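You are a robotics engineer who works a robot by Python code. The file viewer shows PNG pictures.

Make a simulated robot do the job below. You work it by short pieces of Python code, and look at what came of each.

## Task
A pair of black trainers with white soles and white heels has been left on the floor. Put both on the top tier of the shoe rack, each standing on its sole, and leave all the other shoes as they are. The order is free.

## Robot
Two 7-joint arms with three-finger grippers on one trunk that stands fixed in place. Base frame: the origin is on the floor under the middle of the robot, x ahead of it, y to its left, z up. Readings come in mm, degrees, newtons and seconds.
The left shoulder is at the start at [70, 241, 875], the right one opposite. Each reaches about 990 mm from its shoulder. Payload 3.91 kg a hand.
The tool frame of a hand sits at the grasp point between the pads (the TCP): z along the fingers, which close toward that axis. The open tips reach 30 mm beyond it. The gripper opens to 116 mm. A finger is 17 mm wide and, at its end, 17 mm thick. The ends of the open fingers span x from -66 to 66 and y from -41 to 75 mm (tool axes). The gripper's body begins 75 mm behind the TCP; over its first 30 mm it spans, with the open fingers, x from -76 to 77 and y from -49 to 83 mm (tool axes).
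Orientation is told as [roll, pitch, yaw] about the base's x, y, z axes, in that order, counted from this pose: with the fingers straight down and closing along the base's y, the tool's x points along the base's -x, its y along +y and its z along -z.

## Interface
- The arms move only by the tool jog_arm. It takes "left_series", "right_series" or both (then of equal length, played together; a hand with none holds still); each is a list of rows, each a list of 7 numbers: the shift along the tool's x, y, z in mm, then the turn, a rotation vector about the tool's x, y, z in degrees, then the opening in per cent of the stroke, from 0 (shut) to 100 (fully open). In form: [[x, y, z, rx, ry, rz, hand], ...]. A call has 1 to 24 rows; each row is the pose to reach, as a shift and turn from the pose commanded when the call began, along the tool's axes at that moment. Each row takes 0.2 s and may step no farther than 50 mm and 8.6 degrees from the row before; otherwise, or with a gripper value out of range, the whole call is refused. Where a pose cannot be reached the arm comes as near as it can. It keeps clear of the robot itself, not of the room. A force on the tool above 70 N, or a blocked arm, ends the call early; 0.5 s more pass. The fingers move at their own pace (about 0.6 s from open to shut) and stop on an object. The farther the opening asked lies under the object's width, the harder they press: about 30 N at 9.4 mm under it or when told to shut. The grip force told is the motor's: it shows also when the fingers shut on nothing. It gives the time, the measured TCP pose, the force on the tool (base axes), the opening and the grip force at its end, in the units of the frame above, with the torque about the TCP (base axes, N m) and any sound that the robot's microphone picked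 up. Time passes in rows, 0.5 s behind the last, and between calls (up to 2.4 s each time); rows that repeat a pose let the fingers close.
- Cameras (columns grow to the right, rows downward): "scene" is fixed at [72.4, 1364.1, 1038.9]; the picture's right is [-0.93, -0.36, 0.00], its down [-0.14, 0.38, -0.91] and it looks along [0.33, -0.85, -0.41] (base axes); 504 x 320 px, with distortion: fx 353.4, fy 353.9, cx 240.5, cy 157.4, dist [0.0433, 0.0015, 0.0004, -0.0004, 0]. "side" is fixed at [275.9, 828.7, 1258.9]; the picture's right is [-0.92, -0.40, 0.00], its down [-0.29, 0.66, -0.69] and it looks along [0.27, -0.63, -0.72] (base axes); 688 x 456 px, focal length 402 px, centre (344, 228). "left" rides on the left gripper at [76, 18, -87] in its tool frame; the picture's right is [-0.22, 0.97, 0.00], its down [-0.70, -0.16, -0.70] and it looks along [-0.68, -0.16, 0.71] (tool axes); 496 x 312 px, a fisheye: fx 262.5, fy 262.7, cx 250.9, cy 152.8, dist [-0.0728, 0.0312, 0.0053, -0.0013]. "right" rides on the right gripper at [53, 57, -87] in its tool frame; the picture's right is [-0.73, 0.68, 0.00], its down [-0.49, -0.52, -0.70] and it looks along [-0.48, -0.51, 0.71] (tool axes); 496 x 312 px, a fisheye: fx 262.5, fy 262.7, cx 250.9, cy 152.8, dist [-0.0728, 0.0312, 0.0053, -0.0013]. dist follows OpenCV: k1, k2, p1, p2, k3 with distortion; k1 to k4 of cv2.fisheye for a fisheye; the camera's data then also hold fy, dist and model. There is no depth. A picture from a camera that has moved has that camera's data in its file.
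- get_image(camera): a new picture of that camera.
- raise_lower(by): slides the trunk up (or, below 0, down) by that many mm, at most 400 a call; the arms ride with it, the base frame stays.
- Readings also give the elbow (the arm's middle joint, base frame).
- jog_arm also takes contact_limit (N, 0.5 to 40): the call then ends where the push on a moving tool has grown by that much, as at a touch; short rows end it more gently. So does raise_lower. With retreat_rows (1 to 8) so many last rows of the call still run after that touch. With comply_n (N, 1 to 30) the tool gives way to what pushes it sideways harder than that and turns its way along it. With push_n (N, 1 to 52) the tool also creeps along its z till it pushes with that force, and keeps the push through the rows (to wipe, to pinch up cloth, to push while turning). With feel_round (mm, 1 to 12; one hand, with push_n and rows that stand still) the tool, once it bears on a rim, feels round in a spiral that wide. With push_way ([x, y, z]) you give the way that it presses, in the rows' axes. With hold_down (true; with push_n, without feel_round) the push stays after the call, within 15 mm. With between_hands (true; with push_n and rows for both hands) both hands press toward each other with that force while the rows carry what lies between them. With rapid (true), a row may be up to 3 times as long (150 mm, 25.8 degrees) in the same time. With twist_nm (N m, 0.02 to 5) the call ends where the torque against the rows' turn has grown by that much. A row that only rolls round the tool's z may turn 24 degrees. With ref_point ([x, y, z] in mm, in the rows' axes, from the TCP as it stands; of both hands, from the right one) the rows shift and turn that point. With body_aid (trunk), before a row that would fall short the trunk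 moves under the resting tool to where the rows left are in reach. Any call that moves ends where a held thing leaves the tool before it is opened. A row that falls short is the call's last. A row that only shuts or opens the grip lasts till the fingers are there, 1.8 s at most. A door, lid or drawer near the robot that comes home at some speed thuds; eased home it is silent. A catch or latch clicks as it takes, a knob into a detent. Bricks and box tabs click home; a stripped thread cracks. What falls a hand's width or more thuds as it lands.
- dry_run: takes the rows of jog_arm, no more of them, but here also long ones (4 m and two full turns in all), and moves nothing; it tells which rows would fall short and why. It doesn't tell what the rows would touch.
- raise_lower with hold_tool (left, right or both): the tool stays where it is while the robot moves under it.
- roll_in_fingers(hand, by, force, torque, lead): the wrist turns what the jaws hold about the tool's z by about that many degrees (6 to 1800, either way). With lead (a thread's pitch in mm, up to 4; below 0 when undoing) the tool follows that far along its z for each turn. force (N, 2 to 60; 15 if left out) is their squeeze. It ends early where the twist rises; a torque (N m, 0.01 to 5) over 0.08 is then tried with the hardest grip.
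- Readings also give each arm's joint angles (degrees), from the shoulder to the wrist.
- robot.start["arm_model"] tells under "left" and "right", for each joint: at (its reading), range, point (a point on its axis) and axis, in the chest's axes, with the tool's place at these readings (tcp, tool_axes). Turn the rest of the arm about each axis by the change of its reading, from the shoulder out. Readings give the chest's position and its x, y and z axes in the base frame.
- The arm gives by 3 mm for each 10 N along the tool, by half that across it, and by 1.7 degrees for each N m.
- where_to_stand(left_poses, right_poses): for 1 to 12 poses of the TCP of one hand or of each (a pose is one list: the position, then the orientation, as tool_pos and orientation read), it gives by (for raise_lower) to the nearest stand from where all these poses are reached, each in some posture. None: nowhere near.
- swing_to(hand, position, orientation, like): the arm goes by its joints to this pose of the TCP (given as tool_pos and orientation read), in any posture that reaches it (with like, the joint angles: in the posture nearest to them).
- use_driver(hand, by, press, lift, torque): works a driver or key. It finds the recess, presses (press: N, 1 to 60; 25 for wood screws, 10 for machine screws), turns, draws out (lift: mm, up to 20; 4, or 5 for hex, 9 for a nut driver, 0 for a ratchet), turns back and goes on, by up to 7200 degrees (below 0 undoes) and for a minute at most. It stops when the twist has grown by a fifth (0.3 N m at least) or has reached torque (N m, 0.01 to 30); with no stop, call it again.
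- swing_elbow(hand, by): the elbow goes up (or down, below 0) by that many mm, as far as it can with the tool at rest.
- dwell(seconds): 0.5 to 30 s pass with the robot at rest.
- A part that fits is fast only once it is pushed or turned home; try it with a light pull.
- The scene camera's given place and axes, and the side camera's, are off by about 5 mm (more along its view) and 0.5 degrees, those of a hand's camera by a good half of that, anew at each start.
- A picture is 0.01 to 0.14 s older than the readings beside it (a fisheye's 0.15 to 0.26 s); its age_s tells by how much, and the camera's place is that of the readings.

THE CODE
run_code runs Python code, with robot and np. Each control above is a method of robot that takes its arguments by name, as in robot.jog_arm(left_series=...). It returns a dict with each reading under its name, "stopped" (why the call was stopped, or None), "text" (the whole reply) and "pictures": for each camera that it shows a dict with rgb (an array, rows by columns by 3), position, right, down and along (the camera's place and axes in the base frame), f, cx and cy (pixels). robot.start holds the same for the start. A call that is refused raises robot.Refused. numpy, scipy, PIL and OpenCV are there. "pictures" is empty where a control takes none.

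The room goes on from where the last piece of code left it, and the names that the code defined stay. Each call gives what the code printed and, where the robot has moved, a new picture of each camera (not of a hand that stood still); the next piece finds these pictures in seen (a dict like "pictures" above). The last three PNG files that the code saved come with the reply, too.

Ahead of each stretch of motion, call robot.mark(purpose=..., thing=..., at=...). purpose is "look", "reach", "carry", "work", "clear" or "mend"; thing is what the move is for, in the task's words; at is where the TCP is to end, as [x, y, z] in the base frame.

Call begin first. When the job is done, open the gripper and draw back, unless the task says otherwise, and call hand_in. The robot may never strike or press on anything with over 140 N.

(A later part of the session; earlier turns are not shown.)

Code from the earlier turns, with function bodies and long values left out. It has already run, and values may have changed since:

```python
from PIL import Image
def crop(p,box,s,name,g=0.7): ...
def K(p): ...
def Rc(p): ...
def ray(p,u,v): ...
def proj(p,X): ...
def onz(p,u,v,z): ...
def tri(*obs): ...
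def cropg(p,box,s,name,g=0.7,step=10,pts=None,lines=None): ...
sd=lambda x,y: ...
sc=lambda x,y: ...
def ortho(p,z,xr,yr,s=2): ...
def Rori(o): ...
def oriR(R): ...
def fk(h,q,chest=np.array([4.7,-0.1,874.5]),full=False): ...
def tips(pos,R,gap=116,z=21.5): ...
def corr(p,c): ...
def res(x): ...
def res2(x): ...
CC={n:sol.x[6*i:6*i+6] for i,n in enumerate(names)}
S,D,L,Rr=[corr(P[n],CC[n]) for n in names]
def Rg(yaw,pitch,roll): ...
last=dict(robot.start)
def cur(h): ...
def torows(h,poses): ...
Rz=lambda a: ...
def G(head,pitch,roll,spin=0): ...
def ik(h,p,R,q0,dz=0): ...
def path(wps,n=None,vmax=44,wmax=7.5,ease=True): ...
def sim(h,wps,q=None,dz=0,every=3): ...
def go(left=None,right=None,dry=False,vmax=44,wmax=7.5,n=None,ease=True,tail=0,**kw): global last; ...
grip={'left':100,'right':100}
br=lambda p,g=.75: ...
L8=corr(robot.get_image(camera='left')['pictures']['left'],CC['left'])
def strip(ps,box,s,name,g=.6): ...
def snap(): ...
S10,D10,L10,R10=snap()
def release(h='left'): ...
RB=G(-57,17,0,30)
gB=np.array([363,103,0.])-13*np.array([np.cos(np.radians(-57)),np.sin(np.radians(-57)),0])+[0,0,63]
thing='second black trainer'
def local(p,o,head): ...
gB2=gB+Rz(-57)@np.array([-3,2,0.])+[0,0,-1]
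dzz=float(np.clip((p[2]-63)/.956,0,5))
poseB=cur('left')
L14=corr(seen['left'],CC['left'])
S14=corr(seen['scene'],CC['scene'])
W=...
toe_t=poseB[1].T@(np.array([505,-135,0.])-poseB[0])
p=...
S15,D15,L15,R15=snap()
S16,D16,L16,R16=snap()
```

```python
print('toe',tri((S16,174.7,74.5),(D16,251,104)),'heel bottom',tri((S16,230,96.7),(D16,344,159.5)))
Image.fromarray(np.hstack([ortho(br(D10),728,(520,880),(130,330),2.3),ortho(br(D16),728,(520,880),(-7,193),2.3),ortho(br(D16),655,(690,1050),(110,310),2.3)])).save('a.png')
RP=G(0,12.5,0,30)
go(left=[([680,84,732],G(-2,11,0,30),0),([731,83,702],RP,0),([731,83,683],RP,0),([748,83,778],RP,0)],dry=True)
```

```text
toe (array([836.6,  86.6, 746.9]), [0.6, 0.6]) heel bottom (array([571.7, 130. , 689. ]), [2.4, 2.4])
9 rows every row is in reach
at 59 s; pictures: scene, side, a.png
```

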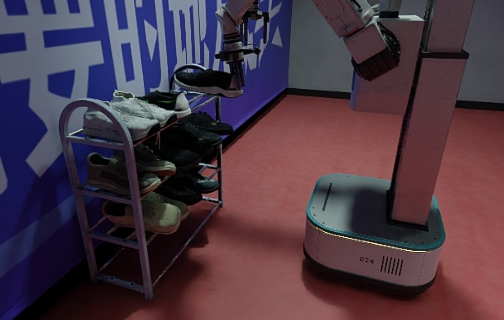

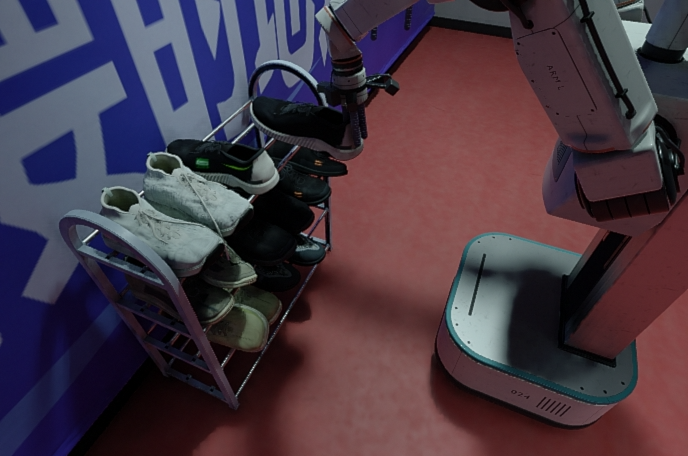

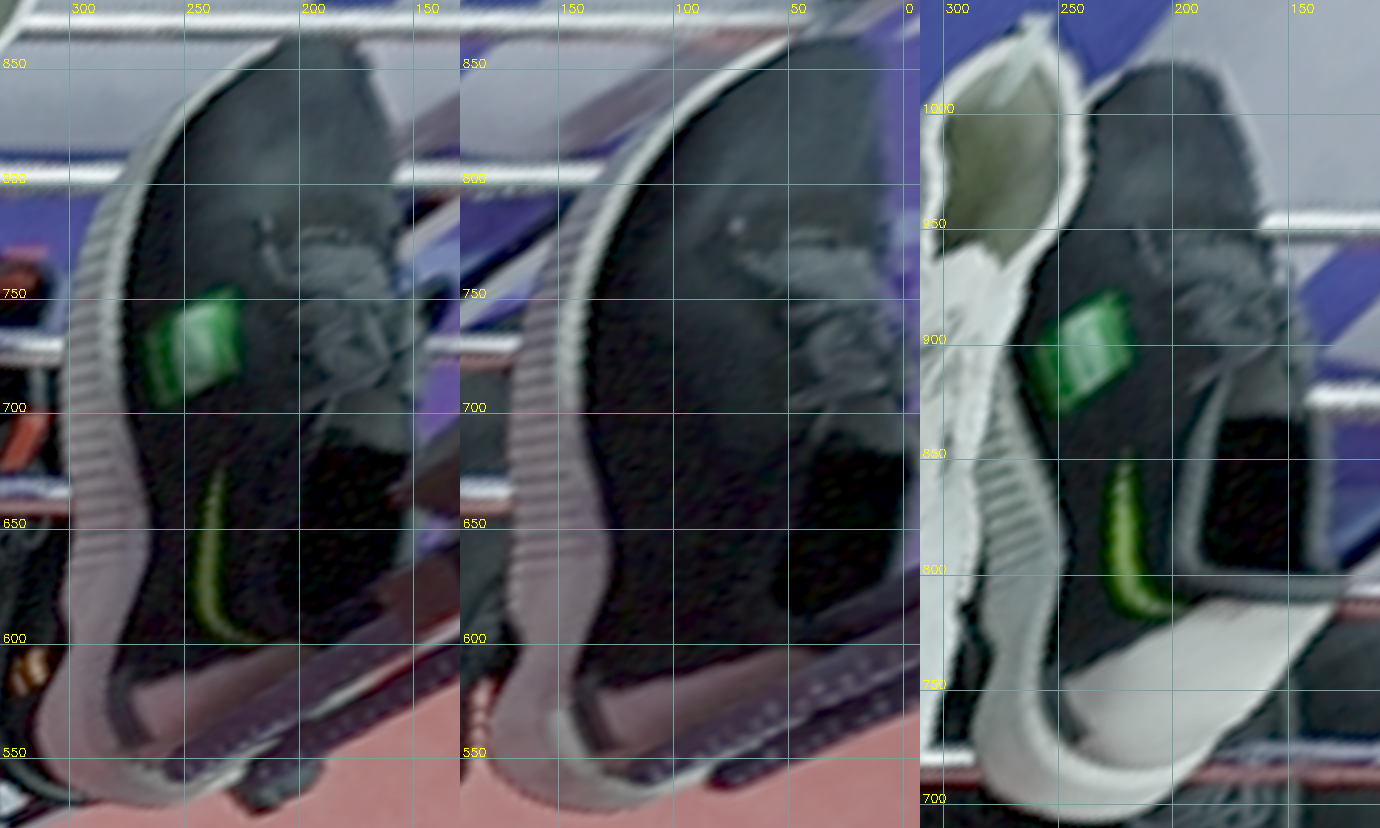

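```python
RP=G(-2,13,0,30)
robot.mark(purpose='carry',thing=thing,at=[731,83,684])
r=go(left=[([680,84,732],G(-3,11,0,30),0),([731,83,700],RP,0)],vmax=36)
if not r['stopped']:
    r=go(left=[([731,83,675],RP,0)],n=7,ease=False,contact_limit=3)
S17,D17,L17,R17=snap()
cropg(S17,(110,50,230,140),8,'a.png'); cropg(D17,(150,70,330,220),5,'b.png')
```

```text
t: 60.9
left_tool_pos: [730.3, 87.1, 703.3]
left_orientation: [6.7, 11.2, 28.5]
left_contact_force: [-0.9, 0.3, -3.0]
left_torque: [-0.02, 0.46, 0.01]
left_finger_gap: 21.5
left_finger_force: 30.2
left_joint angles: [115.2, -1.8, 27.9, 45.8, 11.2, -103.7, 81.4]
left_elbow: [413.9, 212.4, 1008.2]
right_tool_pos: [620.0, -239.2, 871.4]
right_orientation: [0.0, 0.1, 0.0]
right_contact_force: [0.0, -0.6, 0.3]
right_torque: [0.04, 0.0, -0.02]
right_finger_gap: 116.2
right_finger_force: 0.0
right_joint angles: [157.8, 5.2, 5.3, 88.6, 16.3, -82.4, 29.2]
right_elbow: [239.2, -271.9, 1200.7]
left joints allow a turn about the tool's z of: [300.0, -100.0]
trunk travel left (down, up): [-412.0, 428.0]
chest position: [4.7, -0.9, 874.5]
chest axes: [[1.0, 0.0, -0.0051], [0.0, 1.0, 0.0004], [0.0051, -0.0004, 1.0]]
t: 62.6
left_tool_pos: [730.4, 81.8, 682.9]
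left_orientation: [6.7, 11.1, 28.5]
left_contact_force: [-0.9, 0.7, -3.3]
left_torque: [0.01, 0.39, 0.02]
left_finger_gap: 21.5
left_finger_force: 30.1
left_joint angles: [114.0, -2.4, 27.3, 45.9, 10.5, -101.5, 80.6]
left_elbow: [419.1, 211.7, 1000.6]
right_tool_pos: [620.2, -239.3, 871.3]
right_orientation: [0.0, 0.1, 0.0]
right_contact_force: [0.5, 0.5, 0.5]
right_torque: [-0.04, 0.0, 0.0]
right_finger_gap: 116.2
right_finger_force: 0.1
right_joint angles: [157.7, 5.2, 5.3, 88.5, 16.4, -82.5, 29.2]
right_elbow: [239.3, -272.2, 1202.4]
left joints allow a turn about the tool's z of: [300.0, -100.0]
trunk travel left (down, up): [-412.0, 428.0]
chest position: [4.6, -1.0, 874.4]
chest axes: [[1.0, 0.0, -0.005], [0.0, 1.0, 0.0004], [0.005, -0.0004, 1.0]]
stopped in row 6 (left hand): the force on the tool changed by as much as was asked; the commanded pose now lies on the row's line, as far along as the tool got
at 63 s; pictures: scene, left, side, a.png, b.png
```

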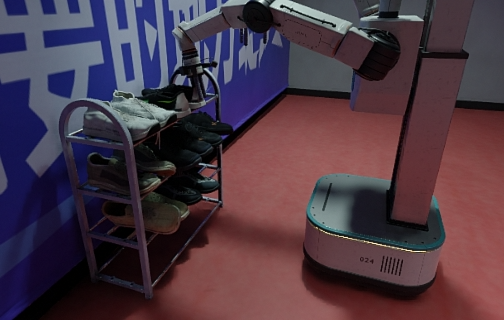

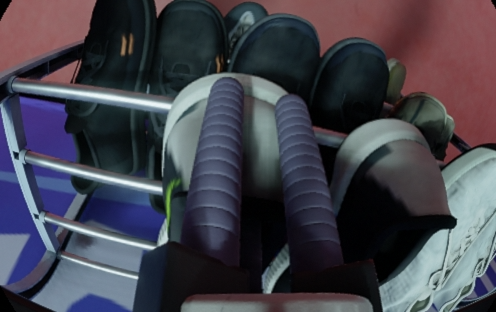

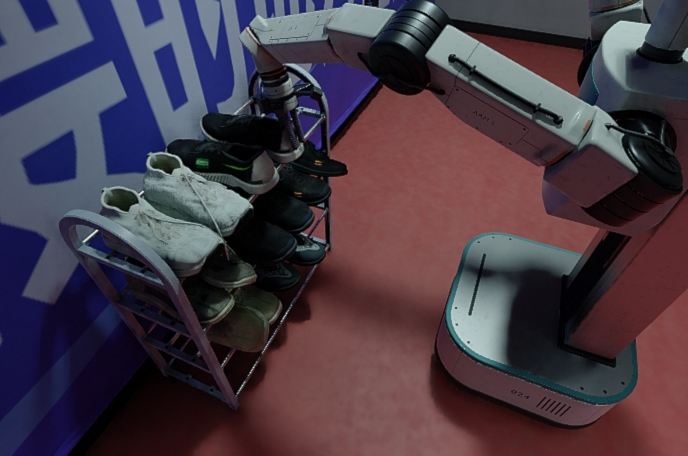

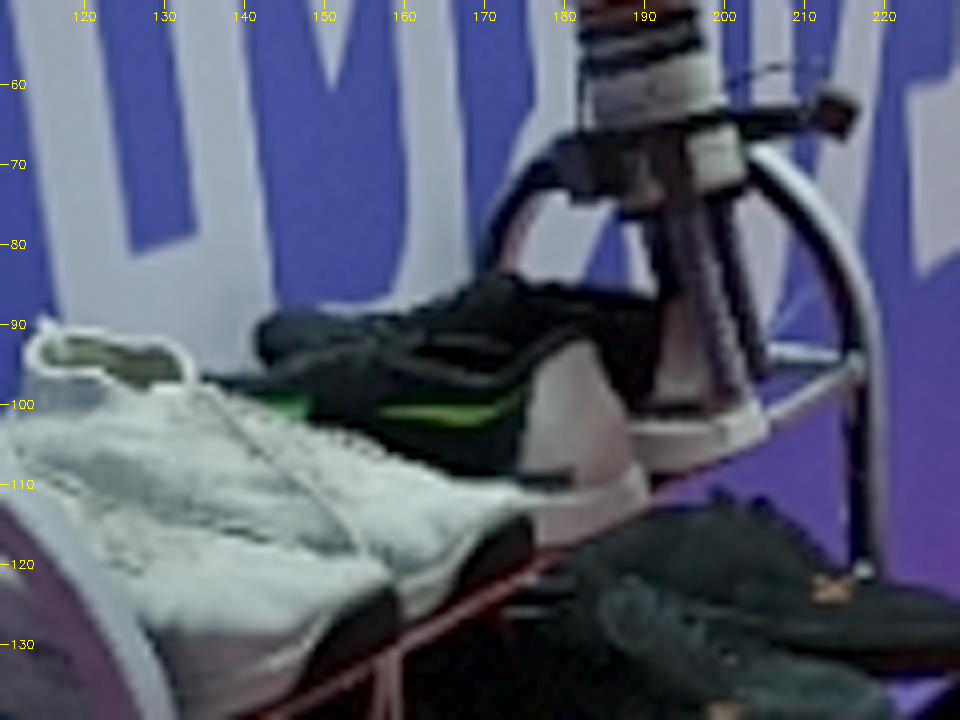

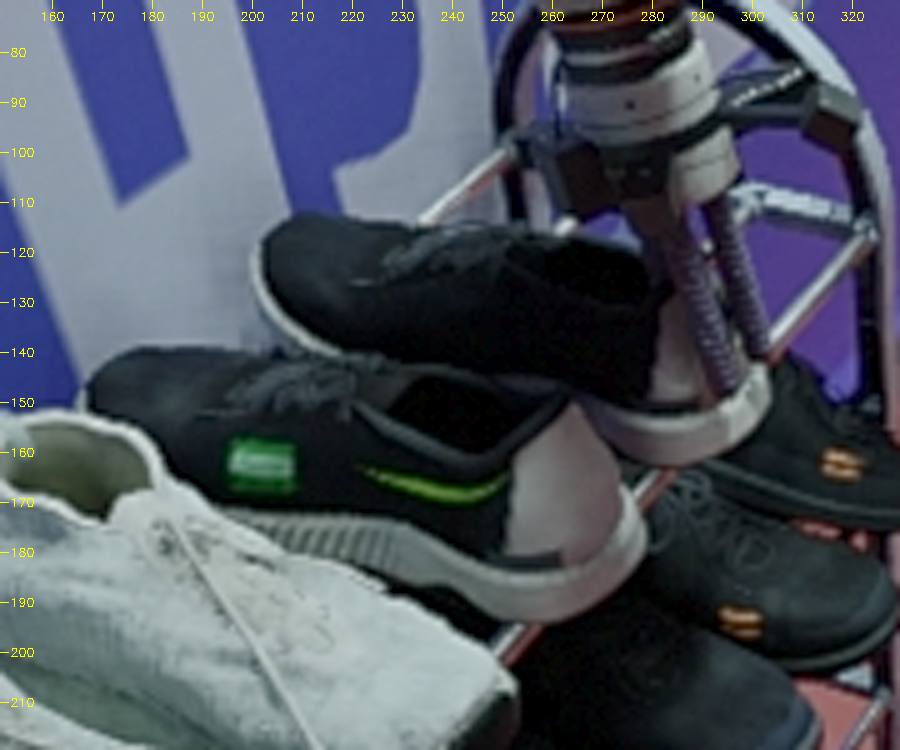

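```python
p,R=cur('left'); u=np.array([np.sin(np.radians(15)),0,np.cos(np.radians(15))]); t=p+70*u
ps=[(p,R,30),(p+3*u,R,42),(p+15*u,R,45),(p+40*u,R,45),(t,R,45),(t+[-1,0,30],G(-2,12,0,30),45),(t+[-15,3,52],G(-2,10,0,30),50),(t+[-50,12,62],G(-2,8,0,30),70),(t+[-90,24,65],G(-2,6,0,30),90),(t+[-125,34,66],G(-2,4,0,30),100),(t+[-145,40,66],G(-2,3,0,30),100),(t+[-152,42,66],G(-2,3,0,30),100)]
rows=torows('left',ps); d=robot.dry_run(left_series=rows)['text']; print(d)
if 'every row' in d:
    robot.mark(purpose='clear',thing=thing,at=ps[-1][0].round().tolist())
    r=robot.jog_arm(left_series=rows); last.update(r); print(r['text'])
    S18,D18,L18,R18=snap()
    strip([D,D18],(50,50,360,420),2.4,'a.png'); strip([S,S18],(50,55,245,305),3.6,'b.png'); cropg(L18,(0,0,496,312),2.5,'c.png',step=50)
```

```text
every row is in reach
t: 65.9
left_tool_pos: [599.4, 121.5, 816.5]
left_orientation: [1.6, 2.6, 28.3]
left_contact_force: [-0.4, 0.8, 0.3]
left_torque: [0.01, -0.02, 0.01]
left_finger_gap: 116.2
left_finger_force: 0.1
left_joint angles: [149.5, 10.2, 27.1, 91.7, 0.7, -81.1, 80.7]
left_elbow: [279.3, 291.6, 1174.3]
right_tool_pos: [620.1, -239.1, 871.4]
right_orientation: [0.0, 0.1, 0.0]
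right_contact_force: [-0.2, 1.1, -0.8]
right_torque: [-0.03, -0.02, 0.01]
right_finger_gap: 116.2
right_finger_force: 0.2
right_joint angles: [157.5, 5.2, 5.3, 88.3, 16.4, -82.5, 29.2]
right_elbow: [242.5, -273.9, 1201.2]
left joints allow a turn about the tool's z of: [330.0, -120.0]
trunk travel left (down, up): [-412.0, 428.0]
chest position: [3.0, -0.1, 874.4]
chest axes: [[1.0, 0.0, -0.004], [0.0, 1.0, 0.0002], [0.004, -0.0002, 1.0]]
at 66 s; pictures: scene, left, side, a.png, b.png, c.png
```

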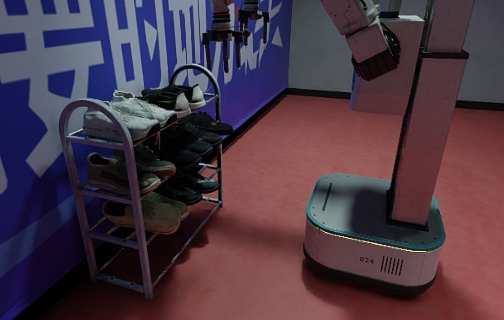

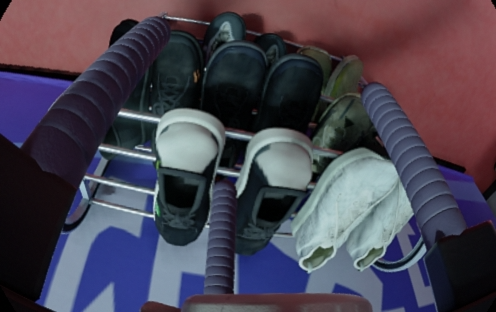

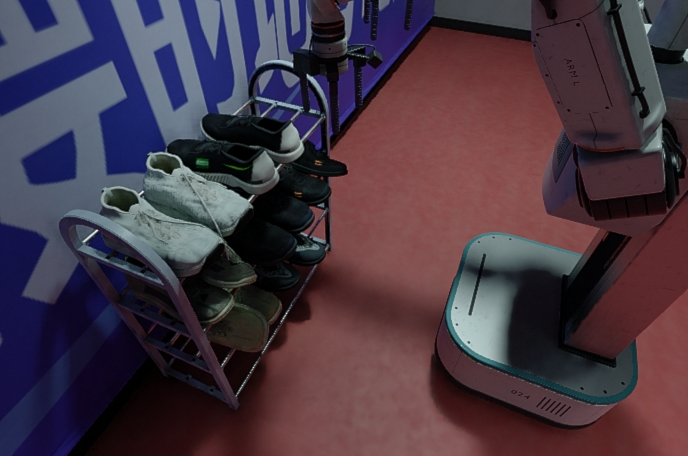

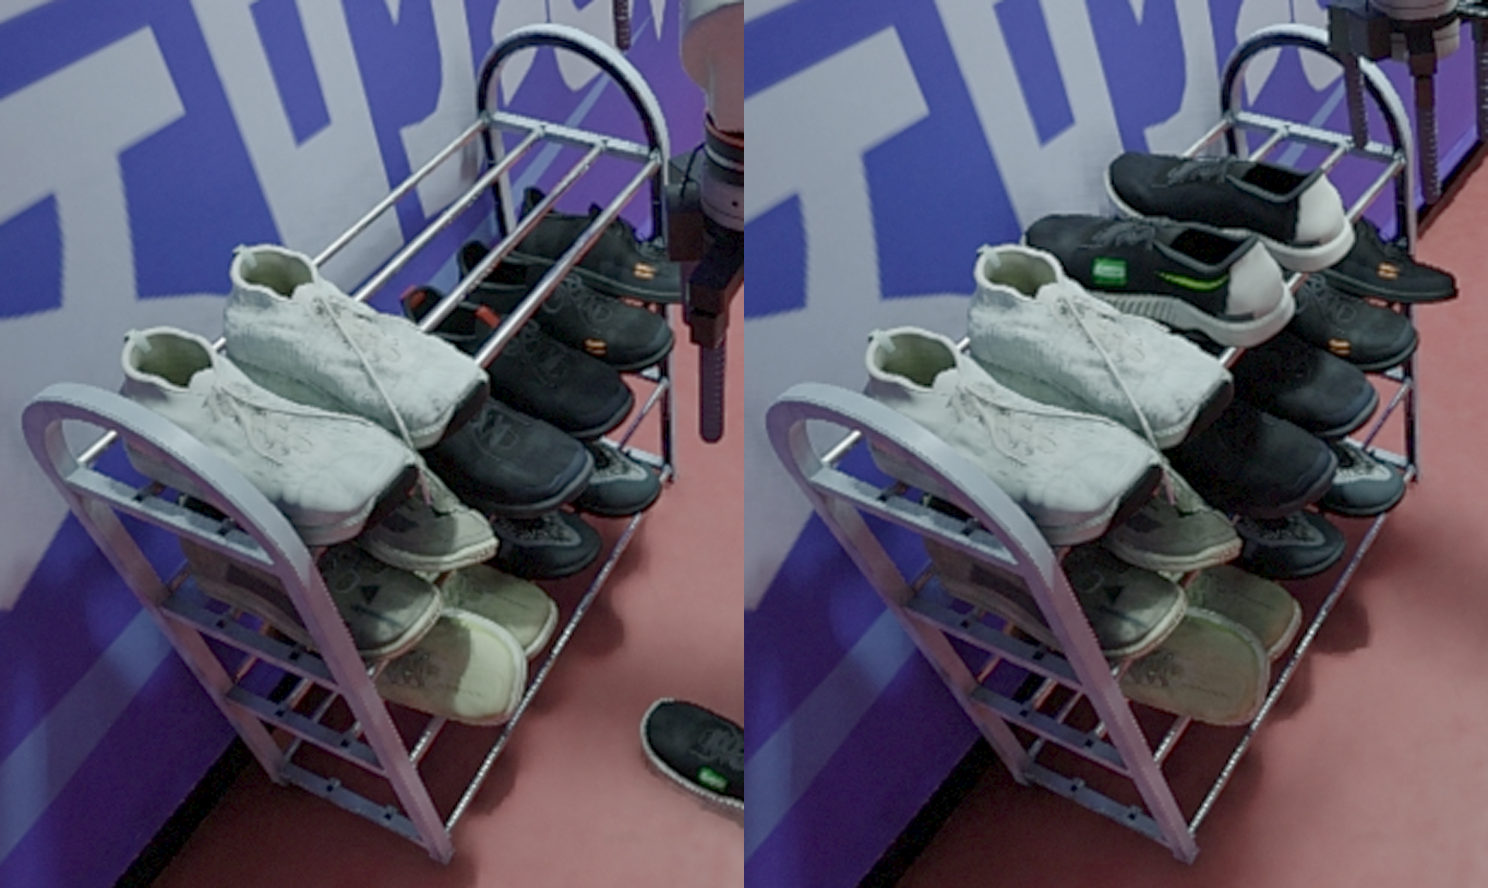

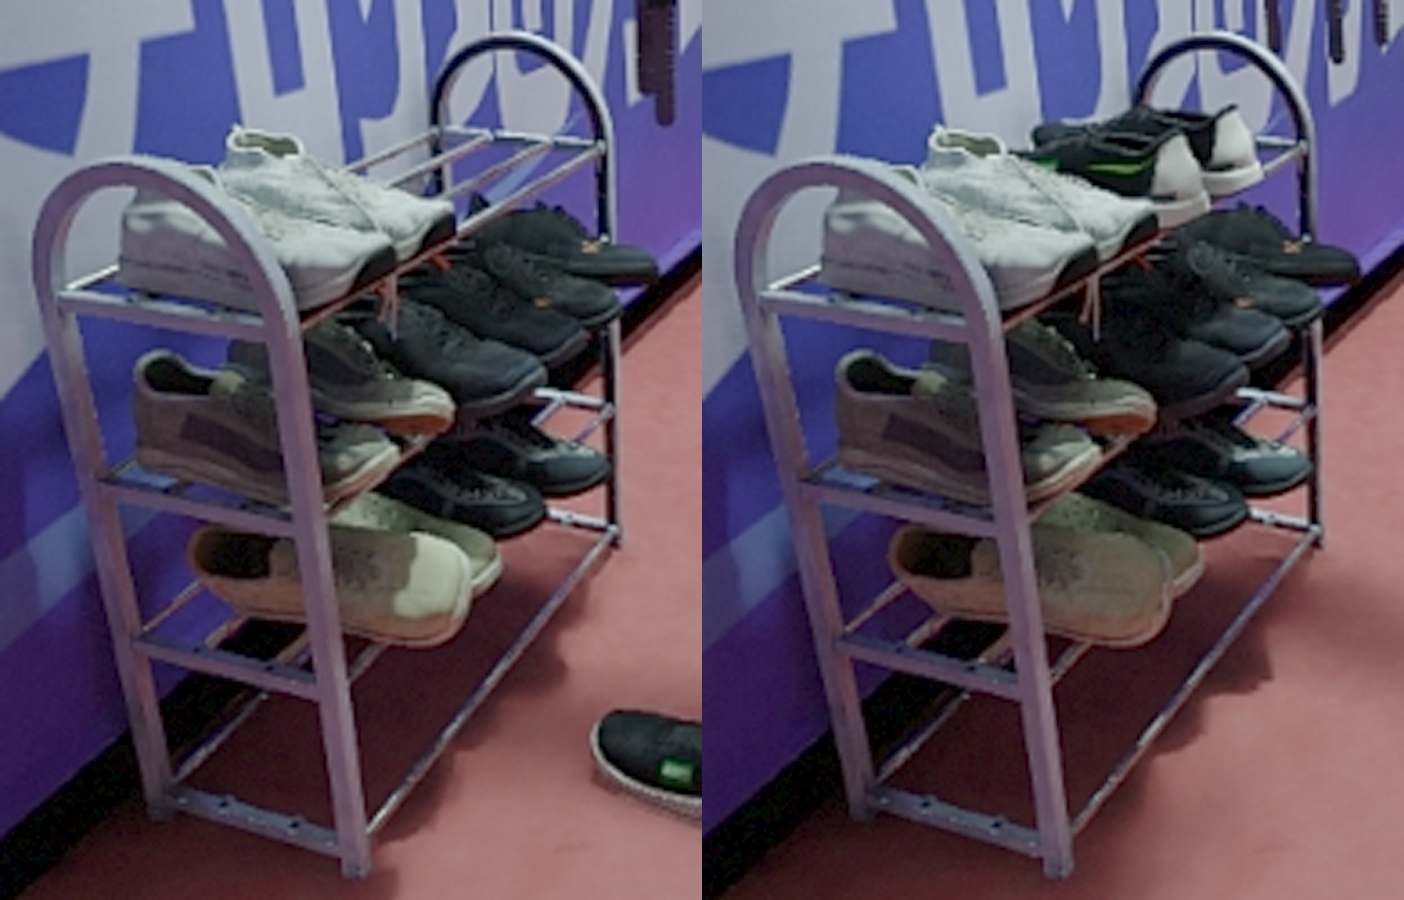

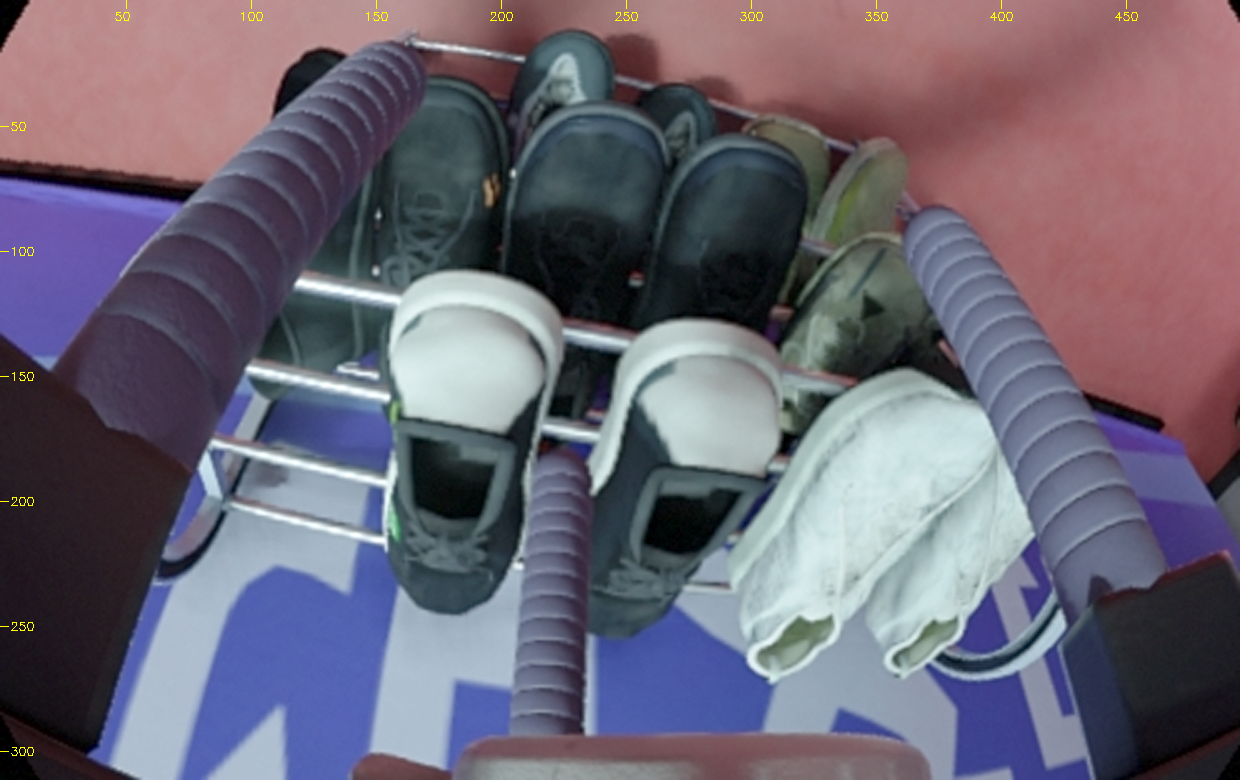

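Request:
hand_in()

```text
Handed in.
```

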